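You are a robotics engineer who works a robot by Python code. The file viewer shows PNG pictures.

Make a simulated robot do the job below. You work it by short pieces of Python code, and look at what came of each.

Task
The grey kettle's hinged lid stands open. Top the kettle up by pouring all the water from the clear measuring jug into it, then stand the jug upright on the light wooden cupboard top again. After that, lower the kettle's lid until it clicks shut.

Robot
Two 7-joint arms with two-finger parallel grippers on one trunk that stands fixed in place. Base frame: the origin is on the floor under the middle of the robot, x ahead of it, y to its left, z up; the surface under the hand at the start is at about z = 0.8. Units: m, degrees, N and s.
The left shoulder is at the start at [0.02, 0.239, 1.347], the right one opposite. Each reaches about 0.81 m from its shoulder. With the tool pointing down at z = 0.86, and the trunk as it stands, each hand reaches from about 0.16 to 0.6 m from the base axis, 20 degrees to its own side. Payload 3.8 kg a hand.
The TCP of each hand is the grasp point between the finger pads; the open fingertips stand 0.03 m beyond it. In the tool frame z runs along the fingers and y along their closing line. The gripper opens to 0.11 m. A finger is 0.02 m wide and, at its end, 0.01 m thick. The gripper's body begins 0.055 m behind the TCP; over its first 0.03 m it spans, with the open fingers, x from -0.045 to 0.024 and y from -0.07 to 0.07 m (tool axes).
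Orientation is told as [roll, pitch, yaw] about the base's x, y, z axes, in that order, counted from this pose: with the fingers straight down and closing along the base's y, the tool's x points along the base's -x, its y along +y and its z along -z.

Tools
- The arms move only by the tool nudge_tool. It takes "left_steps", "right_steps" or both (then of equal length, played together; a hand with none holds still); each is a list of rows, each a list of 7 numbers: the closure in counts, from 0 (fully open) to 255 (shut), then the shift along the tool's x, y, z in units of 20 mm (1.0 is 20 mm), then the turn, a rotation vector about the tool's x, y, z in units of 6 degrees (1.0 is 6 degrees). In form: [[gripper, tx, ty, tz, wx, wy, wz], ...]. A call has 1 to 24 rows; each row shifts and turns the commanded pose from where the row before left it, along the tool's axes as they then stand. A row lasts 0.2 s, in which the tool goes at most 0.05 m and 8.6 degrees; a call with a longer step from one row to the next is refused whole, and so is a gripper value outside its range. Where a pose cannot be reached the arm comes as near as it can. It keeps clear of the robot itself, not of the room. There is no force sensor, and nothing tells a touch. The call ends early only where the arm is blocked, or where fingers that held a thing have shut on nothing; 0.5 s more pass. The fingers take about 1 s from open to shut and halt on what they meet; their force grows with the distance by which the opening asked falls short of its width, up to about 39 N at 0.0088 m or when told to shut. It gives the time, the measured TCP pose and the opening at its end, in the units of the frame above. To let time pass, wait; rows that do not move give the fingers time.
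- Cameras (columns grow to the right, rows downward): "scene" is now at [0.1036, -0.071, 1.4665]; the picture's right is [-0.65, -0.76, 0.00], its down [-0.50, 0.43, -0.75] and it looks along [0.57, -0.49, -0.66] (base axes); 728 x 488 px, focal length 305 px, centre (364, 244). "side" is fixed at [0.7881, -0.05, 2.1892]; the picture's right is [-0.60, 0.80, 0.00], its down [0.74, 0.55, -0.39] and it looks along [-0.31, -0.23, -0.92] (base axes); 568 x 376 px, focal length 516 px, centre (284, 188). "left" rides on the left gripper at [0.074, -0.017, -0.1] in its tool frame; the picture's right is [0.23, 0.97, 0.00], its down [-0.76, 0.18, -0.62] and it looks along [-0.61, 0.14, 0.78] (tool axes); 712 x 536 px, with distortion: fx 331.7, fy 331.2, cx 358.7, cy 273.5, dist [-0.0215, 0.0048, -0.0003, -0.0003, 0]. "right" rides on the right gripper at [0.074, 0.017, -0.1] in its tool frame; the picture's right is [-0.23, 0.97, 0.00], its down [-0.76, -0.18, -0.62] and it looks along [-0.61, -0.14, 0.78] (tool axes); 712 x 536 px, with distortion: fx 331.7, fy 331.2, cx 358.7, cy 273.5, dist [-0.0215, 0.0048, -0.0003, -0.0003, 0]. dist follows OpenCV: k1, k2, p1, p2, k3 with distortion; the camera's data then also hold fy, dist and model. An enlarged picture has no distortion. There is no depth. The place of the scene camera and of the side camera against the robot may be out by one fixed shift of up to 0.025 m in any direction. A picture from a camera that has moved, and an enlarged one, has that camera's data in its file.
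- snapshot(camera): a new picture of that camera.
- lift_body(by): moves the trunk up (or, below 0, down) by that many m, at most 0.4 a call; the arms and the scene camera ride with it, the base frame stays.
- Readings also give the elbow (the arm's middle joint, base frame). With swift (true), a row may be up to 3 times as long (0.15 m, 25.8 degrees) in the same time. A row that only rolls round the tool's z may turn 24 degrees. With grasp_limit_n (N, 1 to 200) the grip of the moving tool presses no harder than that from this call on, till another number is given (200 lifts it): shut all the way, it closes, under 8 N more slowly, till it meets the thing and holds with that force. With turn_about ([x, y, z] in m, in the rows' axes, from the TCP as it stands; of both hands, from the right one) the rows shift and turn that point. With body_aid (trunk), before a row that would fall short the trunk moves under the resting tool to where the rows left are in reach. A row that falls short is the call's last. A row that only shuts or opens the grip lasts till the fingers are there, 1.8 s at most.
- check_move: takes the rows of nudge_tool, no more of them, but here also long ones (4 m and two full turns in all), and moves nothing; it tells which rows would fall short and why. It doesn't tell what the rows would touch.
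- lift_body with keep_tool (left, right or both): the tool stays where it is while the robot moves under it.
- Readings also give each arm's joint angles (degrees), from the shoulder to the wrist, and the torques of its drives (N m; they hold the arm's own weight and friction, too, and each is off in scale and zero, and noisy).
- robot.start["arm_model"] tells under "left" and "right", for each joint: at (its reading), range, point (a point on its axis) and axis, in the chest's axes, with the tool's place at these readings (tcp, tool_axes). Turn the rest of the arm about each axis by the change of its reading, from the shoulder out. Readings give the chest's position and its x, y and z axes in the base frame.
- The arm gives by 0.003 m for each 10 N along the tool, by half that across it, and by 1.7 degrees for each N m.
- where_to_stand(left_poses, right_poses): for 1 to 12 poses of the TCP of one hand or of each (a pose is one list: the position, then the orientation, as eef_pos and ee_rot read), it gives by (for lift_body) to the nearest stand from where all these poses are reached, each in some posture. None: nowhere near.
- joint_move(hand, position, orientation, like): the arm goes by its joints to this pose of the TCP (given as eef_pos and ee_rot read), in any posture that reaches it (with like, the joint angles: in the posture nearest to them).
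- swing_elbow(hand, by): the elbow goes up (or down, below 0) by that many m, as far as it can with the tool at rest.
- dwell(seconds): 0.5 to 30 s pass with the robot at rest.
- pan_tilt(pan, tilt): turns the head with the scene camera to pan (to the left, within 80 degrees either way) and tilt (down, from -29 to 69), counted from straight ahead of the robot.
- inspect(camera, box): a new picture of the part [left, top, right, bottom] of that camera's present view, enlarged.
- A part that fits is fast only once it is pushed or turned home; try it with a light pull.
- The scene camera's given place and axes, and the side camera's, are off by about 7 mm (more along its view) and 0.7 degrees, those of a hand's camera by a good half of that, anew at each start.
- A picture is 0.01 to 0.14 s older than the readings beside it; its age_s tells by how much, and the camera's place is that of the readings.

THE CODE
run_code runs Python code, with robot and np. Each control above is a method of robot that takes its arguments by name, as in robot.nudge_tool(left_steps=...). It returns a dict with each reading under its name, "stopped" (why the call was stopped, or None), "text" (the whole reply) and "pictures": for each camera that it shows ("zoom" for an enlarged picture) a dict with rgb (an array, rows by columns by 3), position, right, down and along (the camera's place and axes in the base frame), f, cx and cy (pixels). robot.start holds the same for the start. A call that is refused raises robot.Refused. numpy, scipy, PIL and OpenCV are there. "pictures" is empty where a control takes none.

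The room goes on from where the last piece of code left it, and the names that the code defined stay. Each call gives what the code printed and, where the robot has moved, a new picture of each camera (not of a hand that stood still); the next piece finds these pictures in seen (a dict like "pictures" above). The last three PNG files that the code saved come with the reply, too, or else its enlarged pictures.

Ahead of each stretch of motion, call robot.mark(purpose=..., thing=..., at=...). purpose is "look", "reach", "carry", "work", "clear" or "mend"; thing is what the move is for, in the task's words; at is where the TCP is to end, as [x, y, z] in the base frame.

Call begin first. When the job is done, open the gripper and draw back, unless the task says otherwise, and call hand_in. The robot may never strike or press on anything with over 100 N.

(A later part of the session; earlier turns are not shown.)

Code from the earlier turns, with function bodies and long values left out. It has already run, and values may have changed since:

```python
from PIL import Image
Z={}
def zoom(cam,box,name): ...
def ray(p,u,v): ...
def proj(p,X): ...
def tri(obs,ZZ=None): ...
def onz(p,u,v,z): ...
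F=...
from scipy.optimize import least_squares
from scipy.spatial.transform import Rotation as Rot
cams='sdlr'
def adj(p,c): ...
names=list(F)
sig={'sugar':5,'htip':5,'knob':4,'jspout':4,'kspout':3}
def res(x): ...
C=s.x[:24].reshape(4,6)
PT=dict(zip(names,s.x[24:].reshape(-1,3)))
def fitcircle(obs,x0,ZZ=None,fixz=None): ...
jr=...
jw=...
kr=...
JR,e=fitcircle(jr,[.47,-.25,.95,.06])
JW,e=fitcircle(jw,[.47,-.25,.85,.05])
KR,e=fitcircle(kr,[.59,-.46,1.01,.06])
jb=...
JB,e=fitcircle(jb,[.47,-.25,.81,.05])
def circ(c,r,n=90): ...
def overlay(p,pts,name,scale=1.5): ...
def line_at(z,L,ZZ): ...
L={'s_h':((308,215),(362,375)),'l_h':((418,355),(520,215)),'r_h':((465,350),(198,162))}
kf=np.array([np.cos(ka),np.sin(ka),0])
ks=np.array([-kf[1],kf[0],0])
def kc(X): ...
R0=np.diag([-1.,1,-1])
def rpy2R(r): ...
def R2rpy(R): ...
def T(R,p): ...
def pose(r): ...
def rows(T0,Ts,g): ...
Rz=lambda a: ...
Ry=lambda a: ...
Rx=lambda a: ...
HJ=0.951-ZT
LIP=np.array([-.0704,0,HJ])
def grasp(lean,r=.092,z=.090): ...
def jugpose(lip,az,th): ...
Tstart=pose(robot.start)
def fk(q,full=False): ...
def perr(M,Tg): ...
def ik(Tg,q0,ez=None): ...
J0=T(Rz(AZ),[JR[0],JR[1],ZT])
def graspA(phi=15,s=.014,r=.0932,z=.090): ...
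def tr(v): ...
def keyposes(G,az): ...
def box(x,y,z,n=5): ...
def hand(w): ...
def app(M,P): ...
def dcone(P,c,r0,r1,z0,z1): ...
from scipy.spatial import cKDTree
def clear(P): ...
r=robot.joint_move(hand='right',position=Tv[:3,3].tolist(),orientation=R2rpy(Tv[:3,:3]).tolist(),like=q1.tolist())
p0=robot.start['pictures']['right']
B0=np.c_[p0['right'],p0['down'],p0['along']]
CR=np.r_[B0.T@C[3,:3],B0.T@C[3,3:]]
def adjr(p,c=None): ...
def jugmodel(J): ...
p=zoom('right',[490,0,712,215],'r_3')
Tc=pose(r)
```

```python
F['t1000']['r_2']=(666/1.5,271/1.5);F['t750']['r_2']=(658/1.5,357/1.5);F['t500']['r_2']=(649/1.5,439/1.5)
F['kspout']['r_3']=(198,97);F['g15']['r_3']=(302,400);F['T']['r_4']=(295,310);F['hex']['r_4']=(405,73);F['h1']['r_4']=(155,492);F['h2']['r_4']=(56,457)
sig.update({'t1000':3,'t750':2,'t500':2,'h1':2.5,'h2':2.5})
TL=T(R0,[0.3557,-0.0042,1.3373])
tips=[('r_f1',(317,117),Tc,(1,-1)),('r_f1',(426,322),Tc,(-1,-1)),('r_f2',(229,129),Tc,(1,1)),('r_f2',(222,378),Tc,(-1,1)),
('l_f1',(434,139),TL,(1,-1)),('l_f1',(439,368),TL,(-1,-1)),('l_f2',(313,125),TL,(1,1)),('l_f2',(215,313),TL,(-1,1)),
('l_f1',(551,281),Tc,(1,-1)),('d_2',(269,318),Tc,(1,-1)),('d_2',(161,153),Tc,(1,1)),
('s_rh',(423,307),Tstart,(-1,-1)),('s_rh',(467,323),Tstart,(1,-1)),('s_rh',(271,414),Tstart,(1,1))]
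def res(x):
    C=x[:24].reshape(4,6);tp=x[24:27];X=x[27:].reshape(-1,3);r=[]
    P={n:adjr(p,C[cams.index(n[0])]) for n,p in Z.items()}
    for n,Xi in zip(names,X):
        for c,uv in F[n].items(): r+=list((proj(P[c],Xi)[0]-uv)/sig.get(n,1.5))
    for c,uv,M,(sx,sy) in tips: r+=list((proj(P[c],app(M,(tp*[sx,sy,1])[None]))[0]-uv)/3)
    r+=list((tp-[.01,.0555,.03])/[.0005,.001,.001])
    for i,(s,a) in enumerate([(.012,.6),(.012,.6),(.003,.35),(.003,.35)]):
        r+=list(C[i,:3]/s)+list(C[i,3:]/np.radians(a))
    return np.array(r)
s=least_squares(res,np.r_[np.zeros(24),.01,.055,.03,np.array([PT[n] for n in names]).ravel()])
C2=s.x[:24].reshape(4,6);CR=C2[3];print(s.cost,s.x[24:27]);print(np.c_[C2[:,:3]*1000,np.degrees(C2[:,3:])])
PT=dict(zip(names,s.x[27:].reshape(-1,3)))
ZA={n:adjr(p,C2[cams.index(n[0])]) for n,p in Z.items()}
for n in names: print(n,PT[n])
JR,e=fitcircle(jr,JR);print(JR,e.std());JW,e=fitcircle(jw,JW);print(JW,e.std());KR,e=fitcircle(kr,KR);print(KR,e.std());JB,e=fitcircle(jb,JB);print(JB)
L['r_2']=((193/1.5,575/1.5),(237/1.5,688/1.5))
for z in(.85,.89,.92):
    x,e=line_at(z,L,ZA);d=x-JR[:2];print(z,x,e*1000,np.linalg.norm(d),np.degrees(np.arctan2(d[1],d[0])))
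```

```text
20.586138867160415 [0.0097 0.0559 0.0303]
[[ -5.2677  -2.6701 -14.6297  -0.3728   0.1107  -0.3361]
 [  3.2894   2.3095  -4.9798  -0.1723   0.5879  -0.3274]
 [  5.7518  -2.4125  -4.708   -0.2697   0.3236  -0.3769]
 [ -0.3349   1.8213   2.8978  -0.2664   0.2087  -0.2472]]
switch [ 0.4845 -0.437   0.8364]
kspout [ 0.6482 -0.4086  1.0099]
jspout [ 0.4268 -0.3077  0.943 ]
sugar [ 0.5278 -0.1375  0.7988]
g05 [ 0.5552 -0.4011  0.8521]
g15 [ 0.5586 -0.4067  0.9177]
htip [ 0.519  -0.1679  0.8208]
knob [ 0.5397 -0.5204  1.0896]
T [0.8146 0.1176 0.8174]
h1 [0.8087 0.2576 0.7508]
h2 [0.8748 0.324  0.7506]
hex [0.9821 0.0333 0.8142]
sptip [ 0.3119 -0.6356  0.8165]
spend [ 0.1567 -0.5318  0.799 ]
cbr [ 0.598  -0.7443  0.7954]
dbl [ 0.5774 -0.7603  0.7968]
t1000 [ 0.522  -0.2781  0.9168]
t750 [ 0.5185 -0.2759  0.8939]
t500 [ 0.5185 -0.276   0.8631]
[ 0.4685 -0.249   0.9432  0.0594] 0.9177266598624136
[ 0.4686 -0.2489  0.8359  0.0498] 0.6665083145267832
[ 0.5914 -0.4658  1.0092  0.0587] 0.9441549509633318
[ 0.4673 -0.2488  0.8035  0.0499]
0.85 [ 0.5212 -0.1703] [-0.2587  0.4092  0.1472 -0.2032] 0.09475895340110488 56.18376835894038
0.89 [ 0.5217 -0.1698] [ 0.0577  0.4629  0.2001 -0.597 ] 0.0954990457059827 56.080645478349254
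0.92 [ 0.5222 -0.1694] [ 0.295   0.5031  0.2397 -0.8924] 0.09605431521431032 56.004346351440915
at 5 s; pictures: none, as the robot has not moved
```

```python
from scipy.spatial.transform import Slerp
ZT=.7995;HJ=JR[2]-ZT;AZ=56.;J0=T(Rz(AZ),[JR[0],JR[1],ZT]);LIP=np.array([-.072,0,HJ]);K0=KR[:3].copy()
LID=app(T(np.c_[kf,ks,[0,0,1]],[K0[0],K0[1],0]),box((-.076,-.038),(-.059,.059),(1.009,1.119),8));lt=cKDTree(LID)
def clear(P): return np.round([dcone(P,JR,.0505,.060,ZT,JR[2]+.001),dcone(P,K0,.085,.081,ZT,K0[2]+.002),lt.query(P)[0].min()],3)
def jugmodel(J):
    hb=np.array([[.0955+(z-.09)*.018+dx,0,z] for z in np.linspace(.03,.125,14) for dx in(-.006,.006)]+[[x,0,.131] for x in np.linspace(.057,.087,8)])
    return [app(J,circ([0,0,HJ],JR[3])),app(J,circ([0,0,.0364],.0498)),app(J,hb),app(J,LIP[None])]
G=graspA(17,s=.014,r=.0955,z=.094)
def interp(A,B,t):
    R=Slerp([0,1],Rot.from_matrix([A[:3,:3],B[:3,:3]]))(np.clip(t,0,1)).as_matrix();return T(R,A[:3,3]*(1-t)+B[:3,3]*t)
ease=lambda t:(1-np.cos(np.pi*np.clip(t,0,1)))/2
def seg(A,B,n): return [interp(A,B,ease((i+1)/n)) for i in range(n)]
def brief(r): print({k:r[k] for k in('time','stopped','right_eef_pos','right_ee_rot','right_width','right_joint angles','right_joint torques','right_elbow','chest position')})
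Tpre=J0@G@tr([0,0,-.045])
path=seg(pose(r),Tpre,11)
for i,M in enumerate(path): print(M[:3,3],clear(app(M,hand(.11 if i<5 else .032))))
print('grasp',clear(app(J0@G,hand(.032))))
ok=min(clear(app(M,hand(.11 if i<5 else .032)))[0] for i,M in enumerate(path))>.012
if ok:
    r=robot.nudge_tool(right_steps=rows(pose(r),path,181));brief(r);print(perr(pose(r),Tpre))
    p=zoom('right',[240,90,600,340],'r_5');overlay(adjr(p),jugmodel(J0),'o1')
```

```text
[ 0.4408 -0.1492  1.0761] [0.114 0.214 0.243]
[ 0.4429 -0.1485  1.0661] [0.104 0.211 0.243]
[ 0.4461 -0.1475  1.0504] [0.088 0.207 0.243]
[ 0.4503 -0.1462  1.0302] [0.068 0.204 0.244]
[ 0.4551 -0.1446  1.0071] [0.045 0.203 0.245]
[ 0.4601 -0.1431  0.9831] [0.023 0.226 0.276]
[ 0.4649 -0.1416  0.9601] [0.012 0.225 0.279]
[ 0.469  -0.1402  0.9399] [0.012 0.225 0.284]
[ 0.4723 -0.1392  0.9241] [0.014 0.224 0.288]
[ 0.4744 -0.1385  0.9142] [0.015 0.224 0.292]
[ 0.4751 -0.1383  0.9107] [0.016 0.224 0.293]
grasp [0.005 0.19  0.273]
at 5 s; pictures: none, as the robot has not moved
```

```python
def bez(A,B,cs,n,e=ease):
    from math import comb
    P=[A[:3,3],*cs,B[:3,3]];k=len(P)-1;out=[]
    for i in range(n):
        t=e((i+1)/n);M=interp(A,B,t);M[:3,3]=sum(comb(k,j)*t**j*(1-t)**(k-j)*np.array(P[j]) for j in range(k+1));out.append(M)
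    return out
path=bez(pose(r),Tpre,[(Tpre@tr([0,0,-.045]))[:3,3]],11)
cl=[clear(app(M,hand(.11 if i<5 else .032)))[0] for i,M in enumerate(path)];print(cl)
if min(cl)>.014:
    r=robot.nudge_tool(right_steps=rows(pose(r),path,181));brief(r);print(perr(pose(r),Tpre))
    p=zoom('right',[240,90,600,340],'r_5');overlay(adjr(p),jugmodel(J0),'o1')
```

```text
[np.float64(0.111), np.float64(0.093), np.float64(0.068), np.float64(0.038), np.float64(0.01), np.float64(0.023), np.float64(0.022), np.float64(0.02), np.float64(0.018), np.float64(0.017), np.float64(0.016)]
at 5 s; pictures: none, as the robot has not moved
```

```python
path=bez(pose(r),Tpre,[(Tpre@tr([0,0,-.04]))[:3,3]],13)
cl=[clear(app(M,hand(.11 if i<5 else .032)))[0] for i,M in enumerate(path)];print(min(cl))
if min(cl)>.014:
    r=robot.nudge_tool(right_steps=rows(pose(r),path,181));brief(r);print(perr(pose(r),Tpre))
    p=zoom('right',[240,90,600,340],'r_5');overlay(adjr(p),jugmodel(J0),'o1')
```

```text
0.016
{'time': 7.8, 'stopped': None, 'right_eef_pos': [0.4765, -0.139, 0.9113], 'right_ee_rot': [-0.4, 73.2, 146.0], 'right_width': 0.0317, 'right_joint angles': [25.2, 11.2, -68.7, 75.4, -44.7, -88.8, -76.2], 'right_joint torques': [10.2, -2.17, 2.92, 5.3, -0.77, -0.22, -0.03], 'right_elbow': [0.1686, -0.2743, 1.0623], 'chest position': [0.0007, 0.0005, 1.3474]}
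[ 1.4155 -0.6768  0.5501 -0.0808 -1.2086  2.0039]
r_5 (539, 712, 3) {'position': array([ 0.4027, -0.1134,  1.0096]), 'right': array([-0.5941, -0.7739, -0.2193]), 'down': array([-0.5817,  0.6017, -0.5474]), 'along': array([ 0.5557, -0.1977, -0.8075]), 'f': 647.5, 'cx': 233.4, 'cy': 385.6, 'age_s': 0.092}
at 8 s; pictures: scene, right, side, r_5.png, o1.png
```

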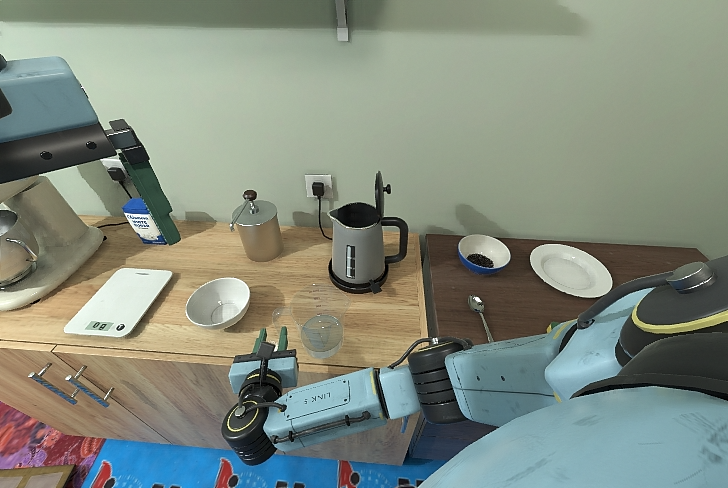

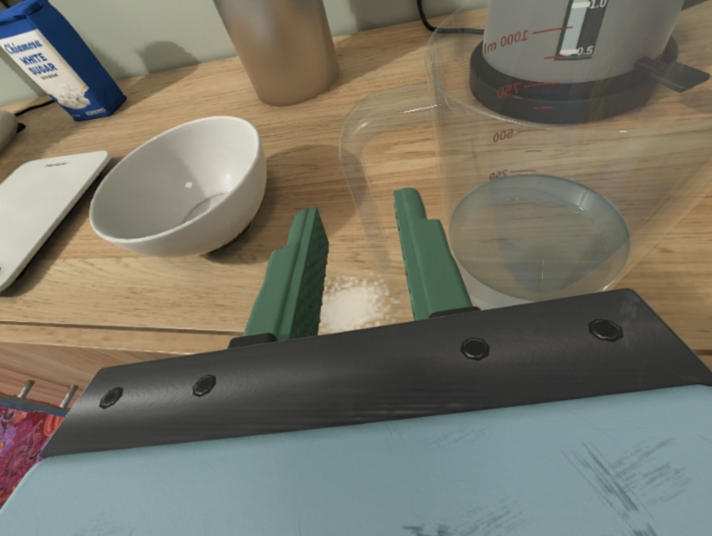

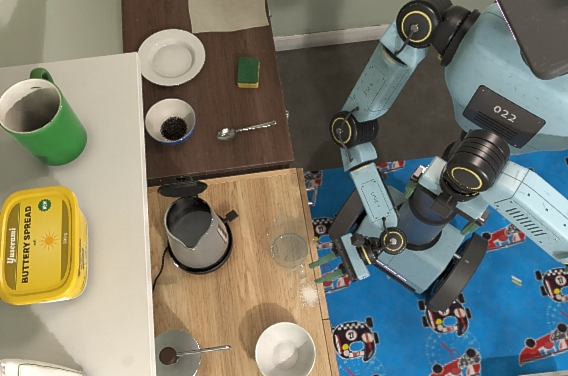

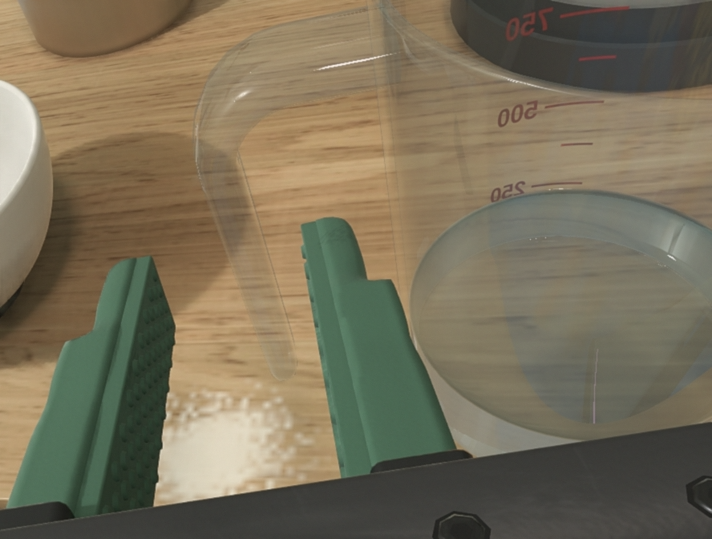

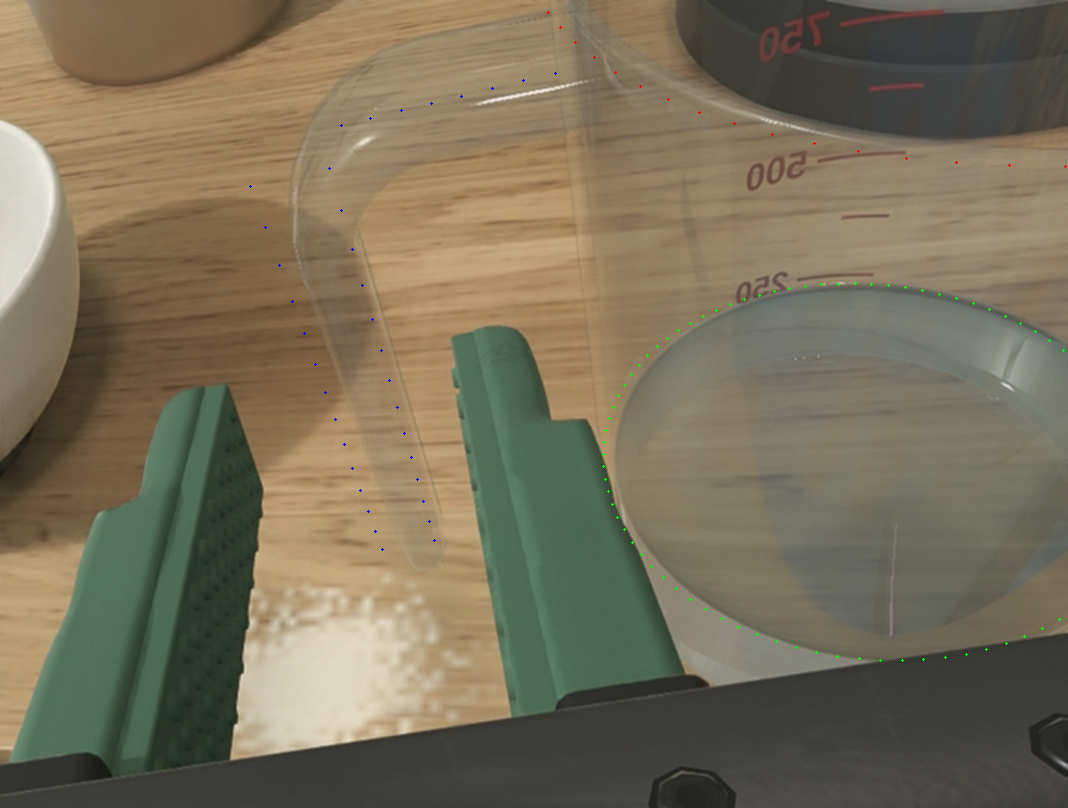

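```python
Z5=adjr(Z['r_5'])
def inplane(p,u,v,J,y=0):
    o,d=ray(p,u,v);Ji=np.linalg.inv(J);o=app(Ji,o[None])[0];d=Ji[:3,:3]@d;return o+d*(y-o[1])/d[1]
E=np.array([inplane(Z5,u/1.5,v/1.5,J0) for u,v in[(300,275),(350,420),(403,548),(360,230),(402,385),(443,535)]]);print(E)
rb=(np.interp(.092,E[2::-1,2],E[2::-1,0])+np.interp(.092,E[:2:-1,2],E[:2:-1,0]))/2;print(rb)
assert .090<rb<.097
G=graspA(17,s=.014,r=rb,z=.093)
path=seg(pose(r),J0@G,6)
rw=rows(pose(r),path,181)+[[255,0,0,0,0,0,0]]
r=robot.nudge_tool(right_steps=rw);brief(r);print(perr(pose(r),J0@G))
Tgrip=pose(r);G0=np.linalg.inv(J0)@Tgrip
Pg=robot.snapshot(camera='right')['pictures']['right'];overlay(adjr(Pg),jugmodel(J0),'o1')
p=zoom('side',[255,205,355,300],'d_3');overlay(adjr(p,C2[1]),jugmodel(J0),'o2')
```

```text
[[0.0991 0.     0.1077]
 [0.0984 0.     0.0728]
 [0.0957 0.     0.029 ]
 [0.0879 0.     0.1135]
 [0.0872 0.     0.0791]
 [0.0862 0.     0.0313]]
0.0931135182143596
{'time': 9.9, 'stopped': None, 'right_eef_pos': [0.5091, -0.1641, 0.8974], 'right_ee_rot': [1.7, 72.8, 147.4], 'right_width': 0.0097, 'right_joint angles': [27.9, 10.9, -67.0, 67.5, -42.8, -82.6, -74.2], 'right_joint torques': [11.4, -1.62, 2.83, 4.88, -0.44, -0.15, 0.48], 'right_elbow': [0.1807, -0.2719, 1.0681], 'chest position': [0.0006, 0.0006, 1.3474]}
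[-0.3266  0.2659  0.8068 -1.6126  2.3121 -1.1774]
d_3 (376, 568, 3) {'position': array([ 0.7881, -0.05  ,  2.1892]), 'right': array([-0.6,  0.8,  0. ]), 'down': array([ 0.7381,  0.5535, -0.3857]), 'along': array([-0.3086, -0.2314, -0.9226]), 'f': 2044.4, 'cx': 200.9, 'cy': -67.3, 'age_s': 0.096}
at 10 s; pictures: scene, right, side, o1.png, d_3.png, o2.png
```

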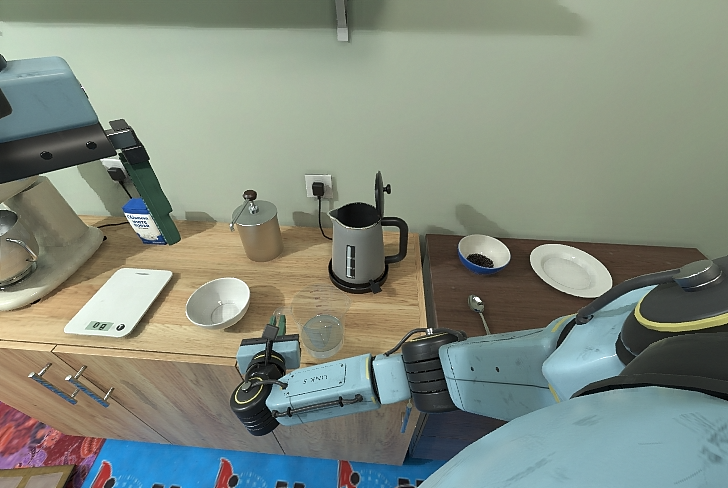

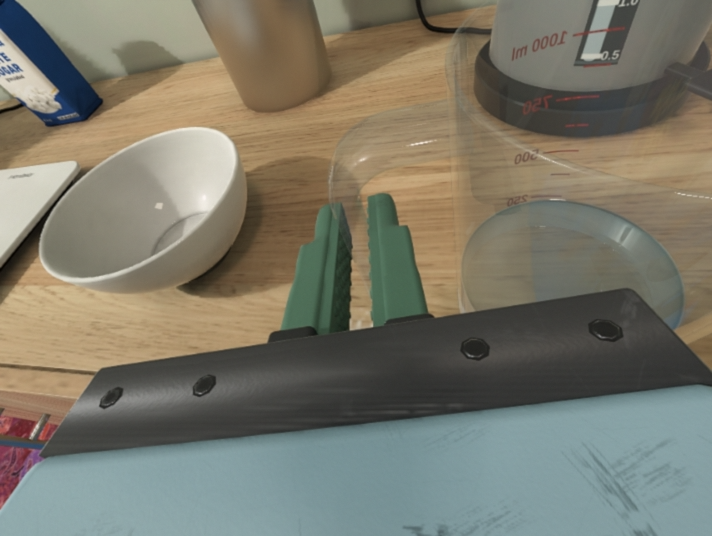

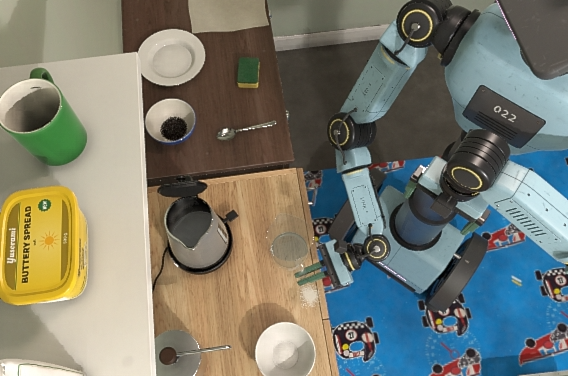

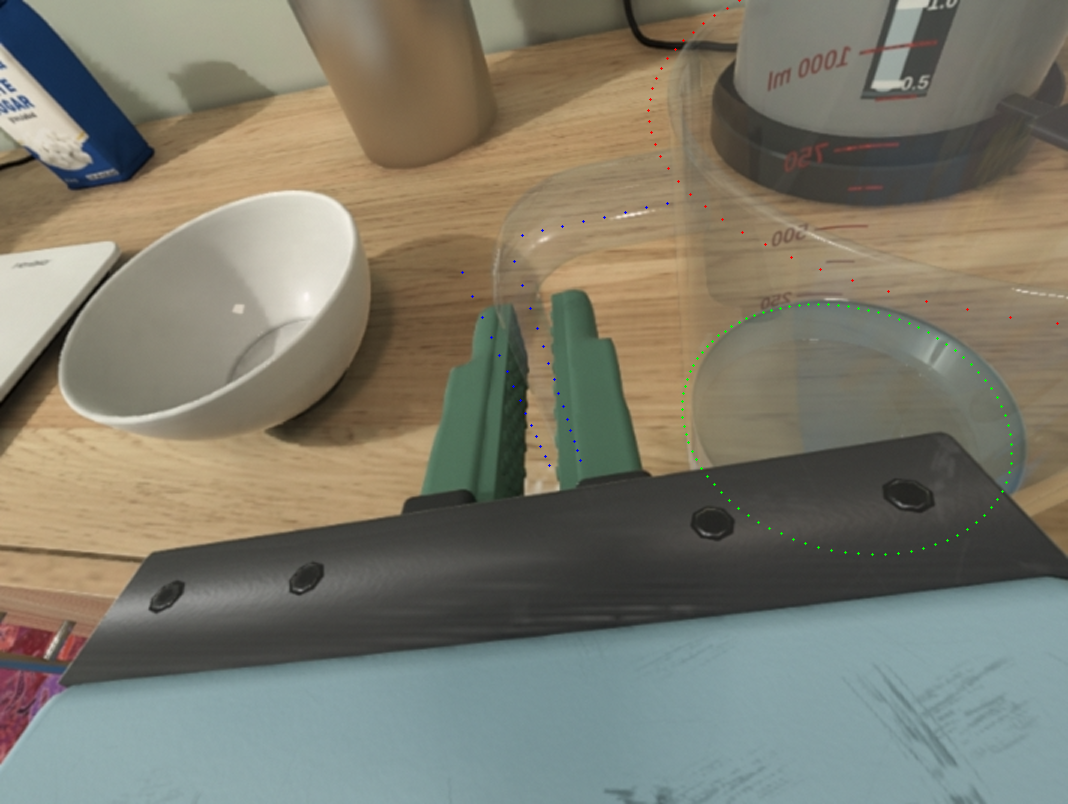

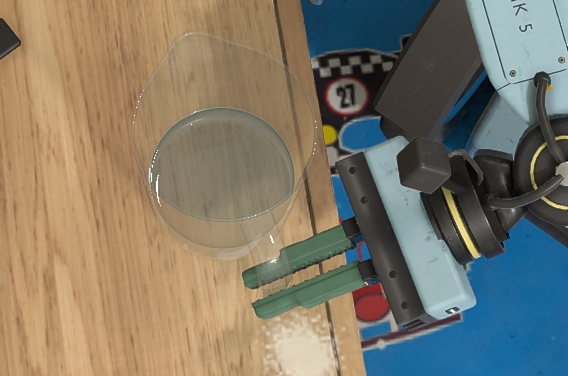

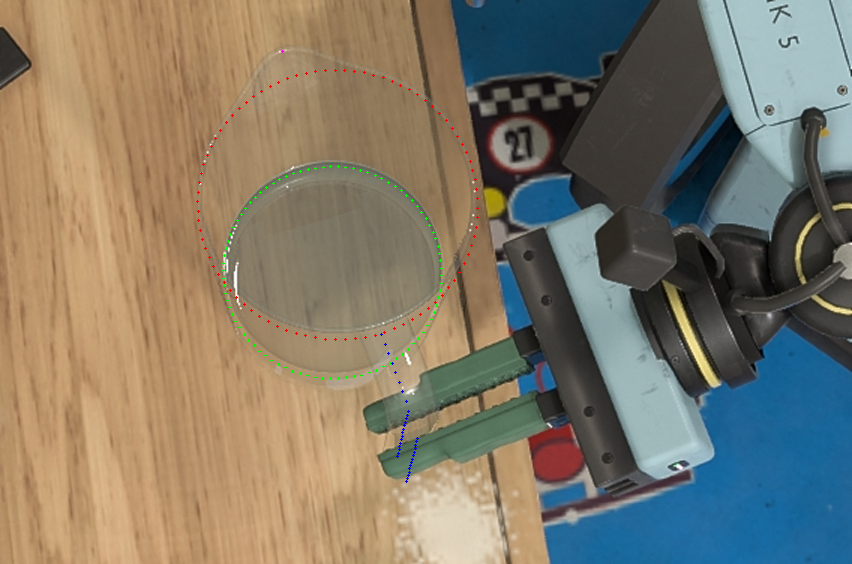

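```python
h=Rz(AZ)[:,0]
Jp=jugpose([*(K0+.03*h)[:2],1.068],AZ,45)
robot.mark(purpose='carry',thing='clear measuring jug',at=(Jp@G)[:3,3].tolist())
A=pose(r);B=tr([.035,-.01,.14])@A
path=bez(A,B,[A[:3,3]+[0,0,.09]],11)
r=robot.nudge_tool(right_steps=rows(A,path,255));brief(r);print(perr(pose(r),B))
Jn=pose(r)@np.linalg.inv(G0)
P1=robot.snapshot(camera='right')['pictures']['right'];overlay(adjr(P1),jugmodel(Jn),'o1')
def zoomat(cam,X,half,name):
    c=proj(robot.snapshot(camera=cam)['pictures'][cam],X)[0];W,H={'scene':(728,488),'side':(568,376)}.get(cam,(712,536))
    b=[int(max(0,c[0]-half*1.3)),int(max(0,c[1]-half)),int(min(W,c[0]+half*1.3)),int(min(H,c[1]+half))]
    p=robot.inspect(camera=cam,box=b)['pictures']['zoom'];ZA[name]=adjr(p,C2[['scene','side','left','right'].index(cam)]);return ZA[name]
c=app(Jn,np.array([[0.01,0,.08]]))
overlay(zoomat('scene',c,60,'s6'),jugmodel(Jn),'o2');overlay(zoomat('left',c,100,'l6'),jugmodel(Jn),'o3')
```

```text
{'time': 12.6, 'stopped': None, 'right_eef_pos': [0.5414, -0.1762, 1.0368], 'right_ee_rot': [-0.9, 72.8, 144.9], 'right_width': 0.0098, 'right_joint angles': [35.3, 18.0, -61.5, 90.5, -33.9, -92.2, -92.6], 'right_joint torques': [14.74, 0.12, 5.2, 5.91, -1.47, -0.11, -0.36], 'right_elbow': [0.212, -0.3145, 1.0982], 'chest position': [0.0011, 0.0004, 1.3474]}
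[-2.7    -2.1    -0.6     3.343  -2.2422 -0.085 ]
at 13 s; pictures: scene, right, side, o1.png, o2.png, o3.png
```

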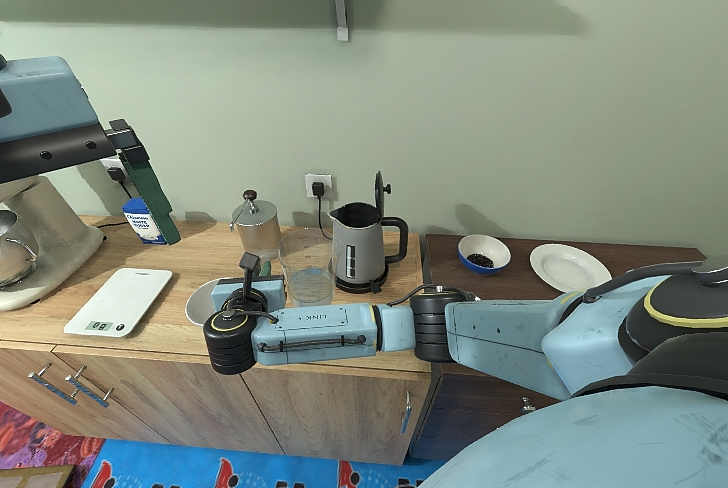

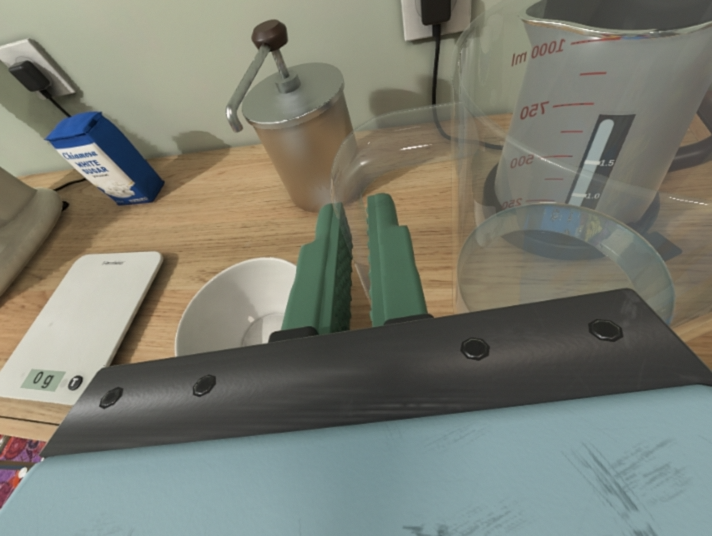

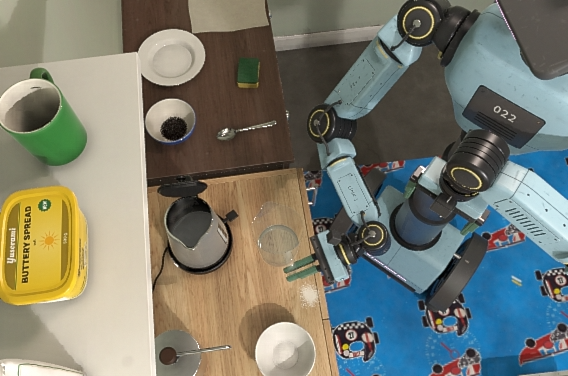

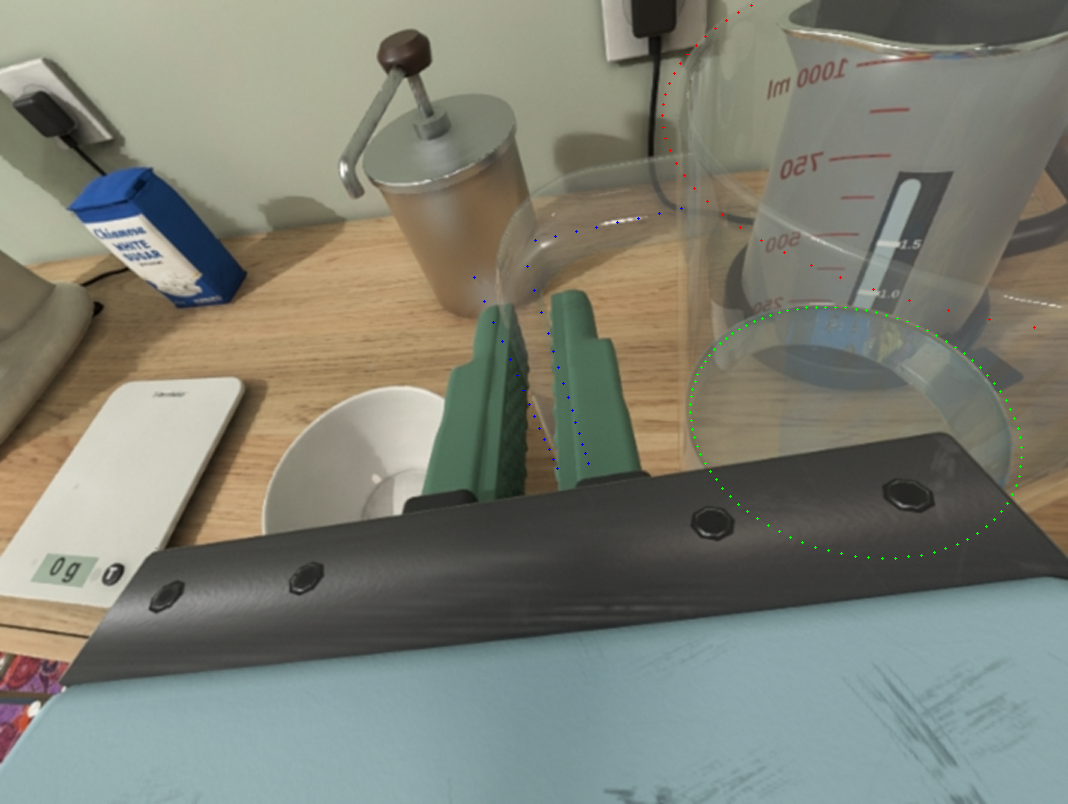

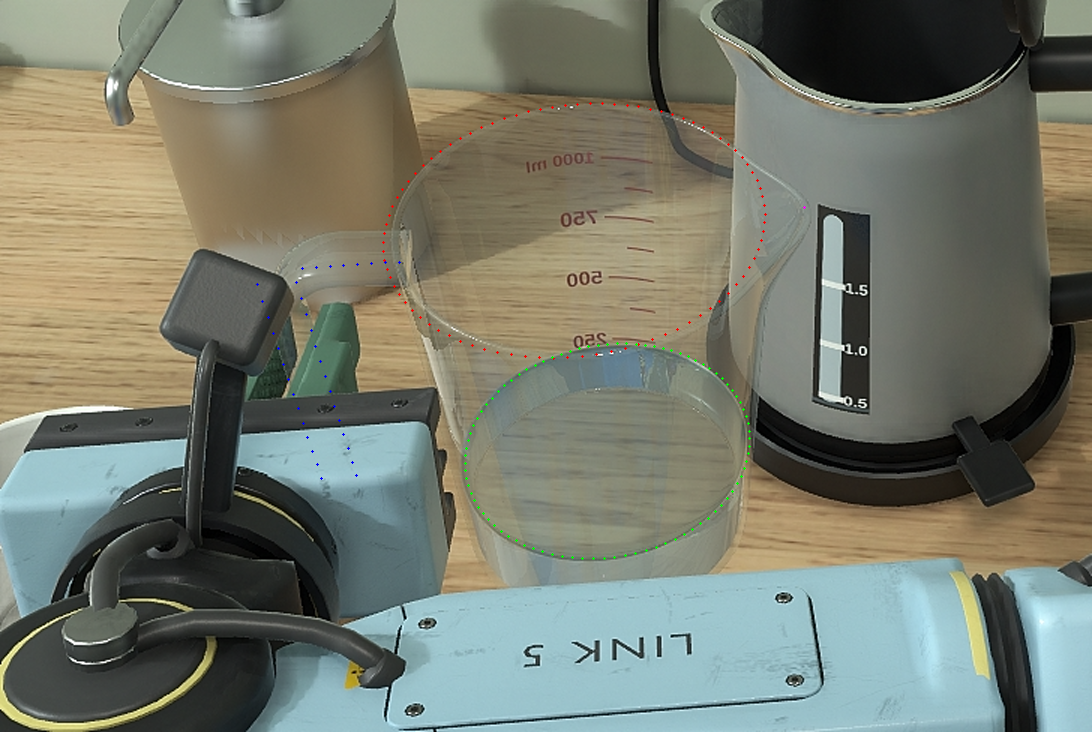

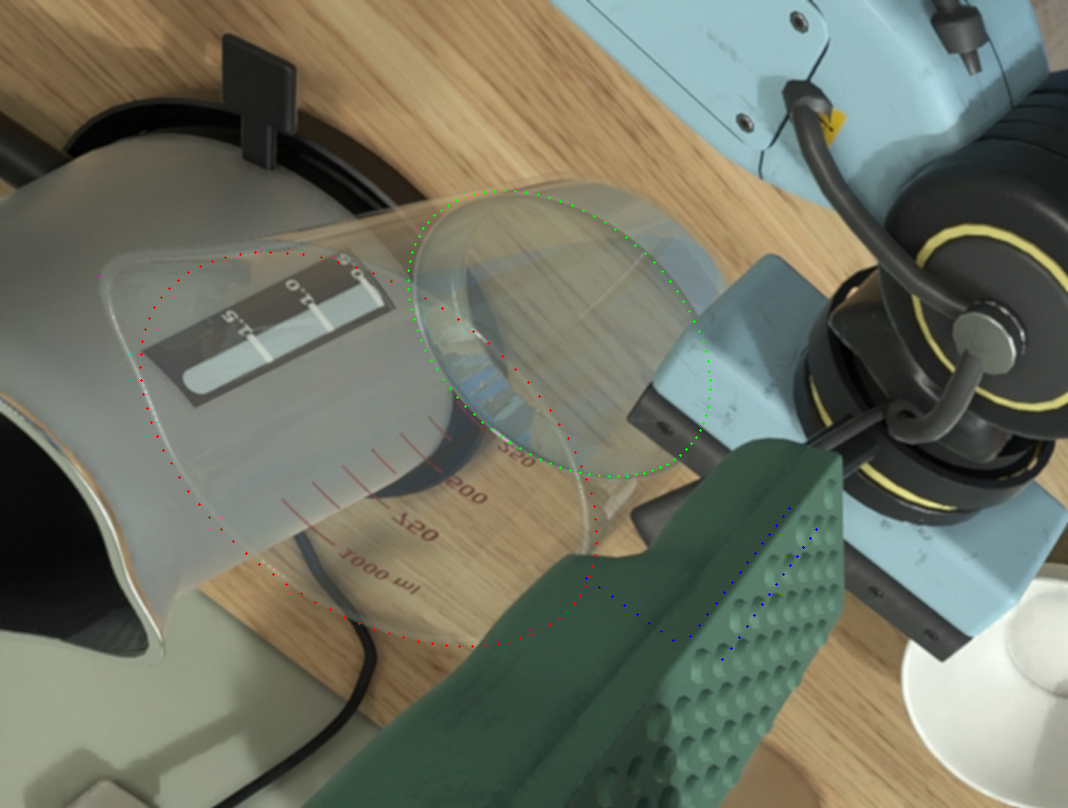

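```python
S0={k:adjr(robot.start['pictures'][k],C2[i]) for i,k in enumerate(['scene','side','left','right'])}
ZZ={'s':ZA['s6'],'r':adjr(P1),'d':S0['side']}
crank=tri({'s':(118/1.5,100/1.5),'r':(347/1.5,170/1.5),'d':(229,347)},ZZ);cknob=tri({'r':(405/1.5,52/1.5),'d':(168,356)},ZZ);print(crank,cknob)
LP={}
for n,o in {'c1':{'s_lid':(318,41),'r_lid':(261,499),'d_lid':(88,150)},'c2':{'s_lid':(308,170),'r_lid':(455,288),'d_lid':(388,113)},'hinge':{'s_lid':(343,402),'r_lid':(324,80),'r_3':(670,63)},'knobtop':{'s_lid':(406,181),'r_lid':(243,283),'d_lid':(246,75)},'knobbase':{'s_lid':(348,184),'r_lid':(305,299),'d_lid':(252,130)}}.items():
    X,e=tri(o,ZA);LP[n]=X;print(n,X,kc(X))
print('spout',kc(PT['kspout']))
KF=T(np.c_[kf,ks,[0,0,1]],[K0[0],K0[1],0])
a=np.radians(np.arange(-180,180,3))
def ring(r,z,sp,a0=0,w=35):
    rr=r+sp*np.clip(1-np.abs(a)/np.radians(w),0,1)**1.3;return np.c_[rr*np.cos(a+a0),rr*np.sin(a+a0),np.full(len(a),z)]
KET=app(KF,np.vstack([ring(.059+(K0[2]-z)*.09,z,.022*np.clip(1-(K0[2]-z)/.04,0,1)) for z in np.linspace(.82,K0[2]+.001,50)]))
JUG=np.vstack([ring(.0495+z/HJ*.0105,z,.013*np.clip(1-(HJ-z)/.07,0,1),np.pi) for z in np.linspace(0,HJ,36)]+[ring(rr,0,0) for rr in(.02,.035)])
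kt=cKDTree(KET);ct=cKDTree(np.vstack([np.linspace(crank[0],cknob[0],20),circ([*cknob[0][:2],.96],.06)]))
def chk(Js,G_):
    return np.array([[kt.query(app(J,JUG))[0].min(),lt.query(app(J,JUG))[0].min(),ct.query(app(J,JUG))[0].min(),kt.query(app(J@G_,hand(.01)))[0].min(),lt.query(app(J@G_,hand(.01)))[0].min()] for J in Js])
AP=48.;h=Rz(AP)[:,0]
Jn=pose(r)@np.linalg.inv(G0);Ln=Jn@tr(LIP)
def pourpose(th):
    back=np.interp(th,[48,70,90,112],[.022,.020,.017,.015]);z=np.interp(th,[48,60,70,80,90,112],[1.066,1.050,1.040,1.033,1.030,1.030])
    return jugpose([*(K0+back*h)[:2],z],AP,th)
Lp=pourpose(48)@tr(LIP)
n=20;carry=[]
for i,M in enumerate(bez(Ln,Lp,[Ln[:3,3]+[.07,-.01,.025],Lp[:3,3]+.04*h+[0,0,.025]],n)):
    carry.append(M@tr(-LIP))
print(chk(carry,G0));print(chk([pourpose(t) for t in range(48,113,8)],G0))
print(robot.check_move(right_steps=rows(pose(r),[J@G0 for J in carry+[pourpose(t) for t in(64,80,96,112)]],255))['text'])
print(np.abs(np.array(rows(pose(r),[J@G0 for J in carry],255))).max(0))
```

```text
(array([ 0.7635, -0.1999,  1.004 ]), {'s': [1.1, -0.8, 1.8], 'r': [-0.5, 2.3, -2.0], 'd': [-0.7, -1.4, 0.2]}) (array([ 0.8582, -0.2936,  1.0107]), {'r': [0.6, 2.0, -0.4], 'd': [-0.6, -2.0, 0.4]})
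c1 [ 0.5865 -0.5275  1.1166] [-0.0475 -0.0398  1.1166]
c2 [ 0.53   -0.4705  1.1166] [-0.0464  0.0404  1.1166]
hinge [ 0.5389 -0.5014  1.0118] [-0.0623  0.0125  1.0118]
knobtop [ 0.5385 -0.5211  1.0896] [-0.0765 -0.001   1.0896]
knobbase [ 0.5498 -0.5084  1.0878] [-0.0595 -0.0003  1.0878]
spout [ 0.0806 -0.0004  1.0099]
[[0.1088 0.131  0.2133 0.2042 0.2479]
 [0.1077 0.1297 0.209  0.2038 0.2478]
 [0.1049 0.1272 0.2016 0.2031 0.245 ]
 [0.1007 0.1233 0.1911 0.2019 0.2407]
 [0.0953 0.1181 0.1776 0.2002 0.235 ]
 [0.089  0.1118 0.1614 0.1963 0.2275]
 [0.0819 0.1047 0.1432 0.1916 0.2189]
 [0.0749 0.0975 0.1244 0.1866 0.2092]
 [0.0663 0.0908 0.108  0.1813 0.1991]
 [0.0574 0.0863 0.0961 0.1753 0.1893]
 [0.0494 0.0848 0.0899 0.1658 0.18  ]
 [0.0427 0.0837 0.0885 0.1564 0.1713]
 [0.0371 0.0814 0.0862 0.1477 0.1632]
 [0.0326 0.0786 0.0857 0.1404 0.155 ]
 [0.0291 0.0738 0.0872 0.1345 0.1469]
 [0.0261 0.0695 0.0898 0.13   0.1381]
 [0.0236 0.0657 0.0926 0.1266 0.1308]
 [0.0217 0.0627 0.095  0.1244 0.1252]
 [0.0205 0.0608 0.0967 0.1232 0.1217]
 [0.0202 0.0601 0.0973 0.1228 0.1205]]
[[0.0202 0.0601 0.0973 0.1228 0.1205]
 [0.0216 0.0592 0.1005 0.122  0.1007]
 [0.0224 0.0588 0.1046 0.1205 0.0807]
 [0.0239 0.0578 0.1109 0.1182 0.062 ]
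 [0.0265 0.0568 0.1205 0.1163 0.0464]
 [0.0321 0.0545 0.1345 0.116  0.0352]
 [0.0381 0.0425 0.1515 0.1156 0.0241]
 [0.042  0.0288 0.1704 0.1139 0.0139]
 [0.045  0.0153 0.1901 0.1105 0.0083]]
every row is in reach
[255.       0.7887   0.2687   0.8947   0.0882   0.041    0.6163]
at 13 s; pictures: scene, side
```

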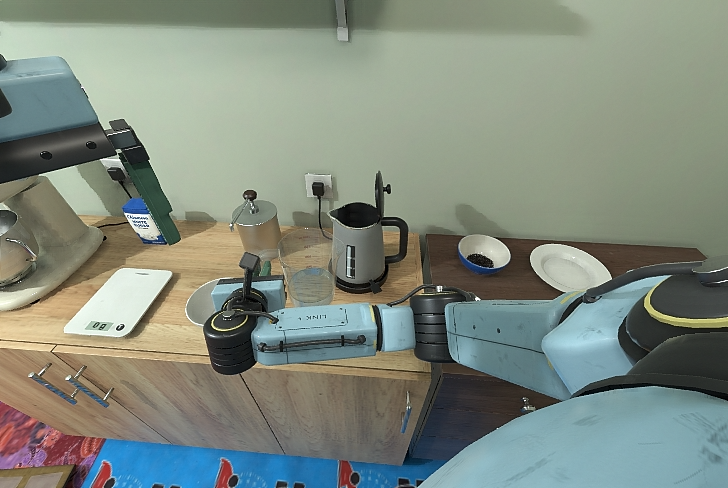

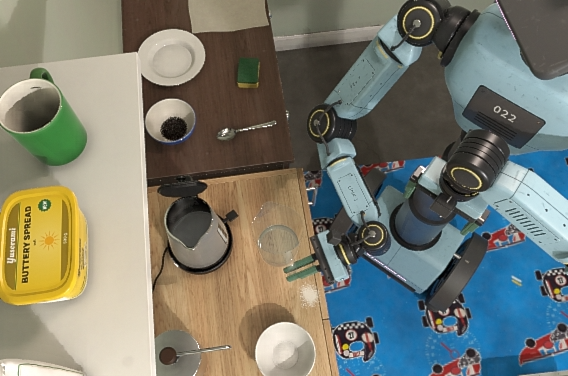

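```python
AP=44.;h=Rz(AP)[:,0]
def pourpose(th,off=np.zeros(3)):
    back=np.interp(th,[48,70,90,112],[.022,.020,.019,.021]);z=np.interp(th,[48,60,70,80,90,112],[1.066,1.050,1.040,1.034,1.033,1.036])
    return jugpose(np.array([*(K0+back*h)[:2],z])+off,AP,th)
Lp=pourpose(48)@tr(LIP)
carry=[M@tr(-LIP) for M in bez(Ln,Lp,[Ln[:3,3]+[.07,-.01,.025],Lp[:3,3]+.04*h+[0,0,.025]],20)]
c1=chk(carry,G0).min(0);print(c1);print(chk([pourpose(t) for t in (80,90,100,105,110)],G0))
assert c1.min()>.015
robot.mark(purpose='carry',thing='clear measuring jug',at=(carry[-1]@G0)[:3,3].tolist())
r=robot.nudge_tool(right_steps=rows(pose(r),[J@G0 for J in carry],255));brief(r)
Jn=pose(r)@np.linalg.inv(G0);print(perr(Jn@tr(LIP),Lp),kc(app(Jn,LIP[None])[0]))
def look3():
    Jn=pose(r)@np.linalg.inv(G0);c=app(Jn,np.array([[-.04,0,.11]]));m=jugmodel(Jn);m=[m[0],circ(K0,KR[3]),m[2],m[3]]
    overlay(zoomat('scene',c,50,'s7'),m,'o1');overlay(zoomat('left',c,90,'l7'),m,'o2');overlay(zoomat('side',c,55,'d7'),m,'o3')
look3()
```

```text
[0.0201 0.0602 0.084  0.1212 0.1234]
[[0.0276 0.0578 0.1187 0.1174 0.048 ]
 [0.0359 0.0555 0.137  0.1186 0.0355]
 [0.0429 0.041  0.1597 0.1194 0.0225]
 [0.0448 0.0335 0.172  0.1186 0.0155]
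 [0.0462 0.0259 0.1845 0.1171 0.0122]]
{'time': 16.9, 'stopped': None, 'right_eef_pos': [0.7026, -0.3399, 1.1595], 'right_ee_rot': [-75.0, 40.4, 66.3], 'right_width': 0.0098, 'right_joint angles': [49.3, 21.2, -38.4, 67.5, -28.8, -61.0, -60.2], 'right_joint torques': [19.5, 2.61, 4.48, 6.52, -1.37, 0.59, -0.09], 'right_elbow': [0.2707, -0.3378, 1.1637], 'chest position': [0.0011, 0.0003, 1.3474]}
[ 0.8243  0.0453  1.8423 -1.8475 -0.7552 -1.1304] [ 0.0226 -0.0011  1.0678]
at 18 s; pictures: scene, right, side, o1.png, o2.png, o3.png
```

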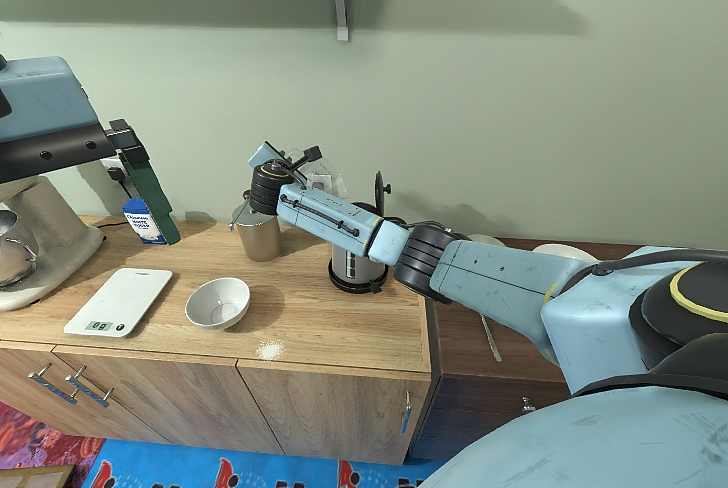

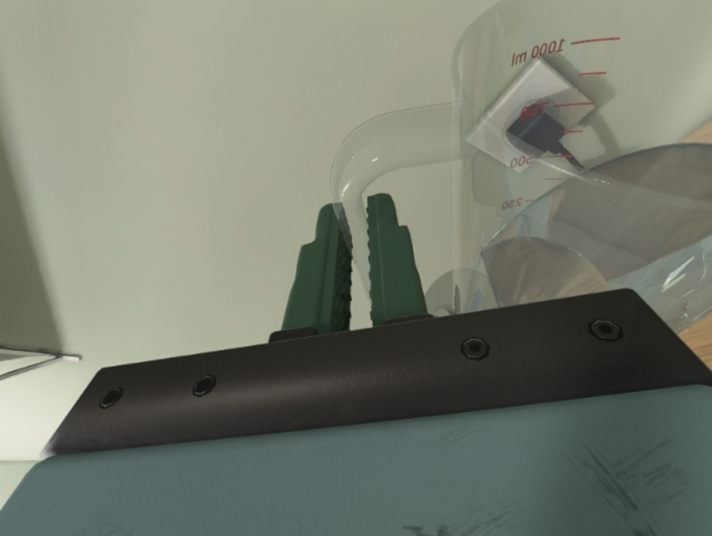

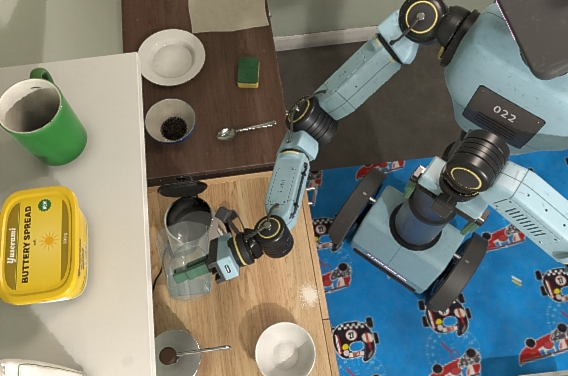

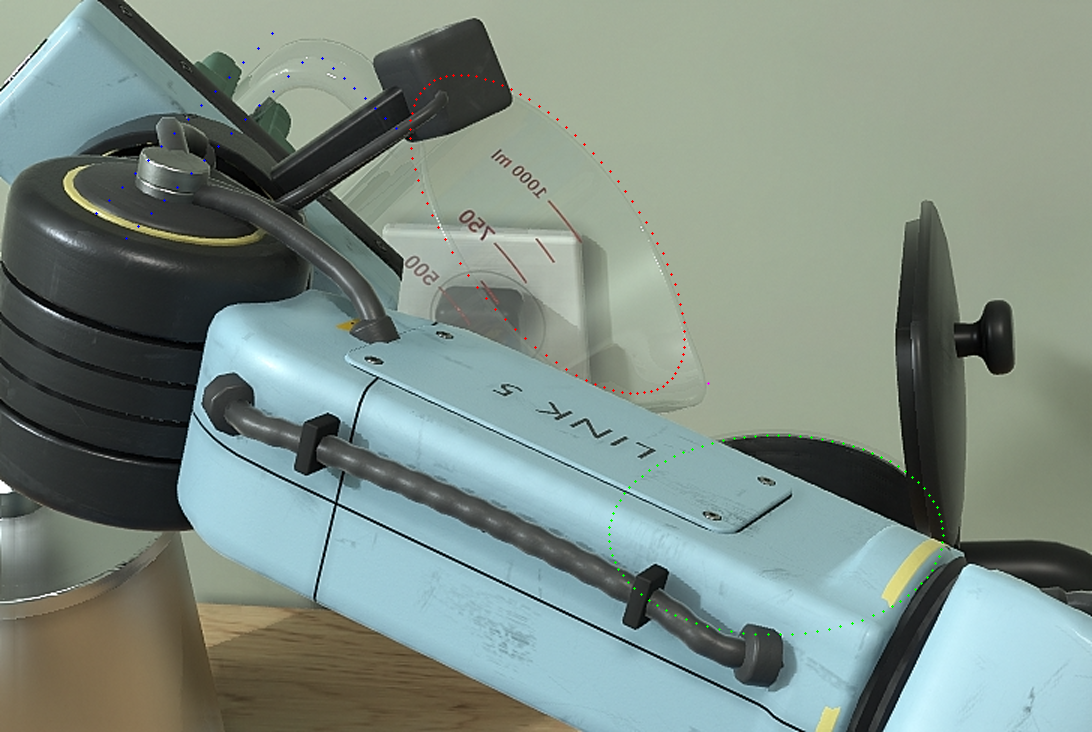

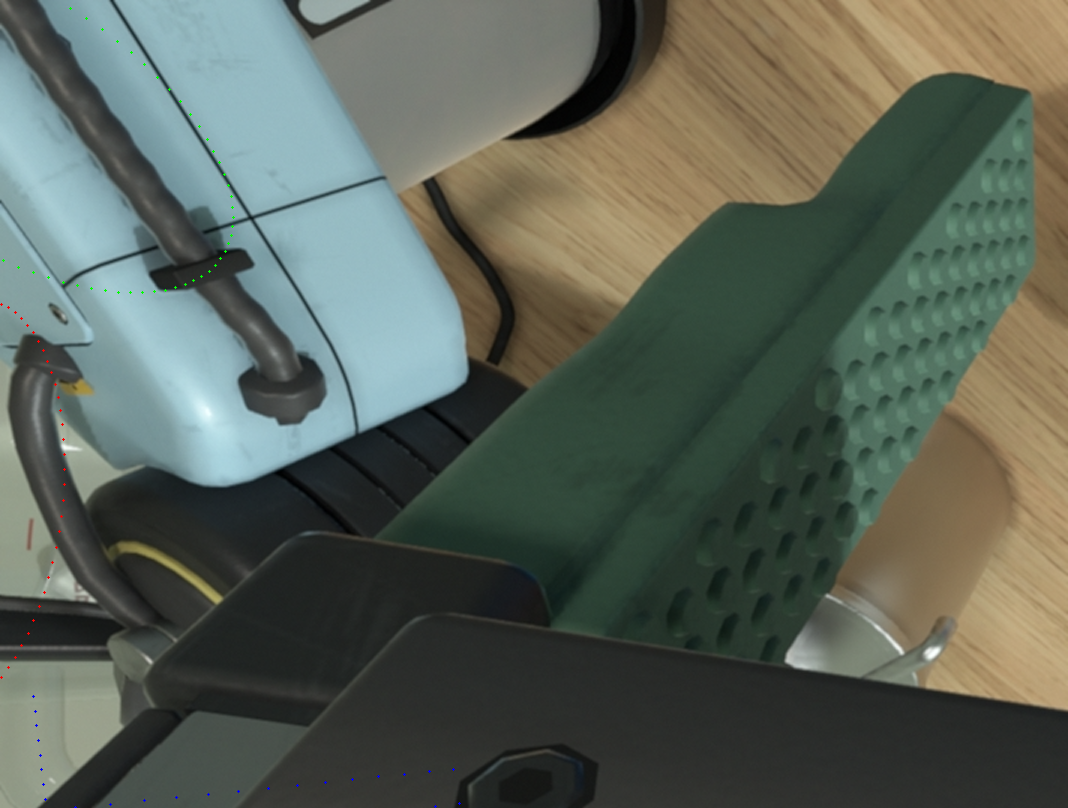

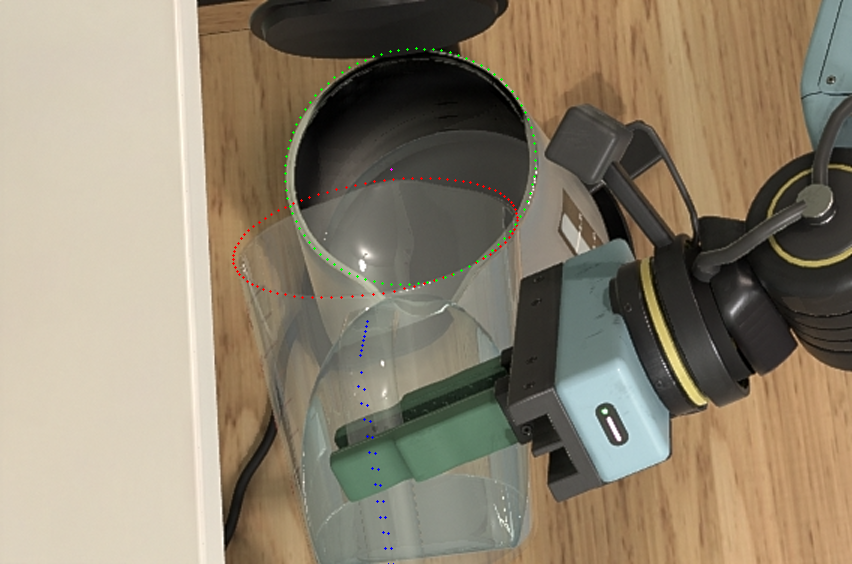

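```python
robot.mark(purpose='work',thing='water from the clear measuring jug into the grey kettle',at=(pourpose(104)@G0)[:3,3].tolist())
ths=[49,51,53.5,56,58.5,61,63,64.5]+list(np.linspace(65.7,80,16))
Js=[pourpose(t) for t in ths]
r=robot.nudge_tool(right_steps=rows(pourpose(48)@G0,[J@G0 for J in Js],255));brief(r)
Jn=pose(r)@np.linalg.inv(G0);print(kc(app(Jn,LIP[None])[0]))
def look2(m=False):
    c=np.array([[*(K0+.03*h)[:2],1.05]])
    Image.fromarray(zoomat('scene',c,65,'s7')['rgb']).save('o1.png');Image.fromarray(zoomat('side',c,60,'d7')['rgb']).save('o3.png')
look2()
```

```text
{'time': 22.9, 'stopped': None, 'right_eef_pos': [0.6484, -0.3895, 1.1895], 'right_ee_rot': [-86.9, 10.2, 61.2], 'right_width': 0.0091, 'right_joint angles': [35.5, 30.1, -26.4, 87.4, -32.1, -55.0, -34.4], 'right_joint torques': [16.4, 5.31, 4.99, 6.36, -1.02, 0.57, 0.05], 'right_elbow': [0.2099, -0.3889, 1.1268], 'chest position': [0.0008, 0.0003, 1.3473]}
[0.0198 0.0004 1.0351]
at 24 s; pictures: scene, right, side, o1.png, o3.png
```

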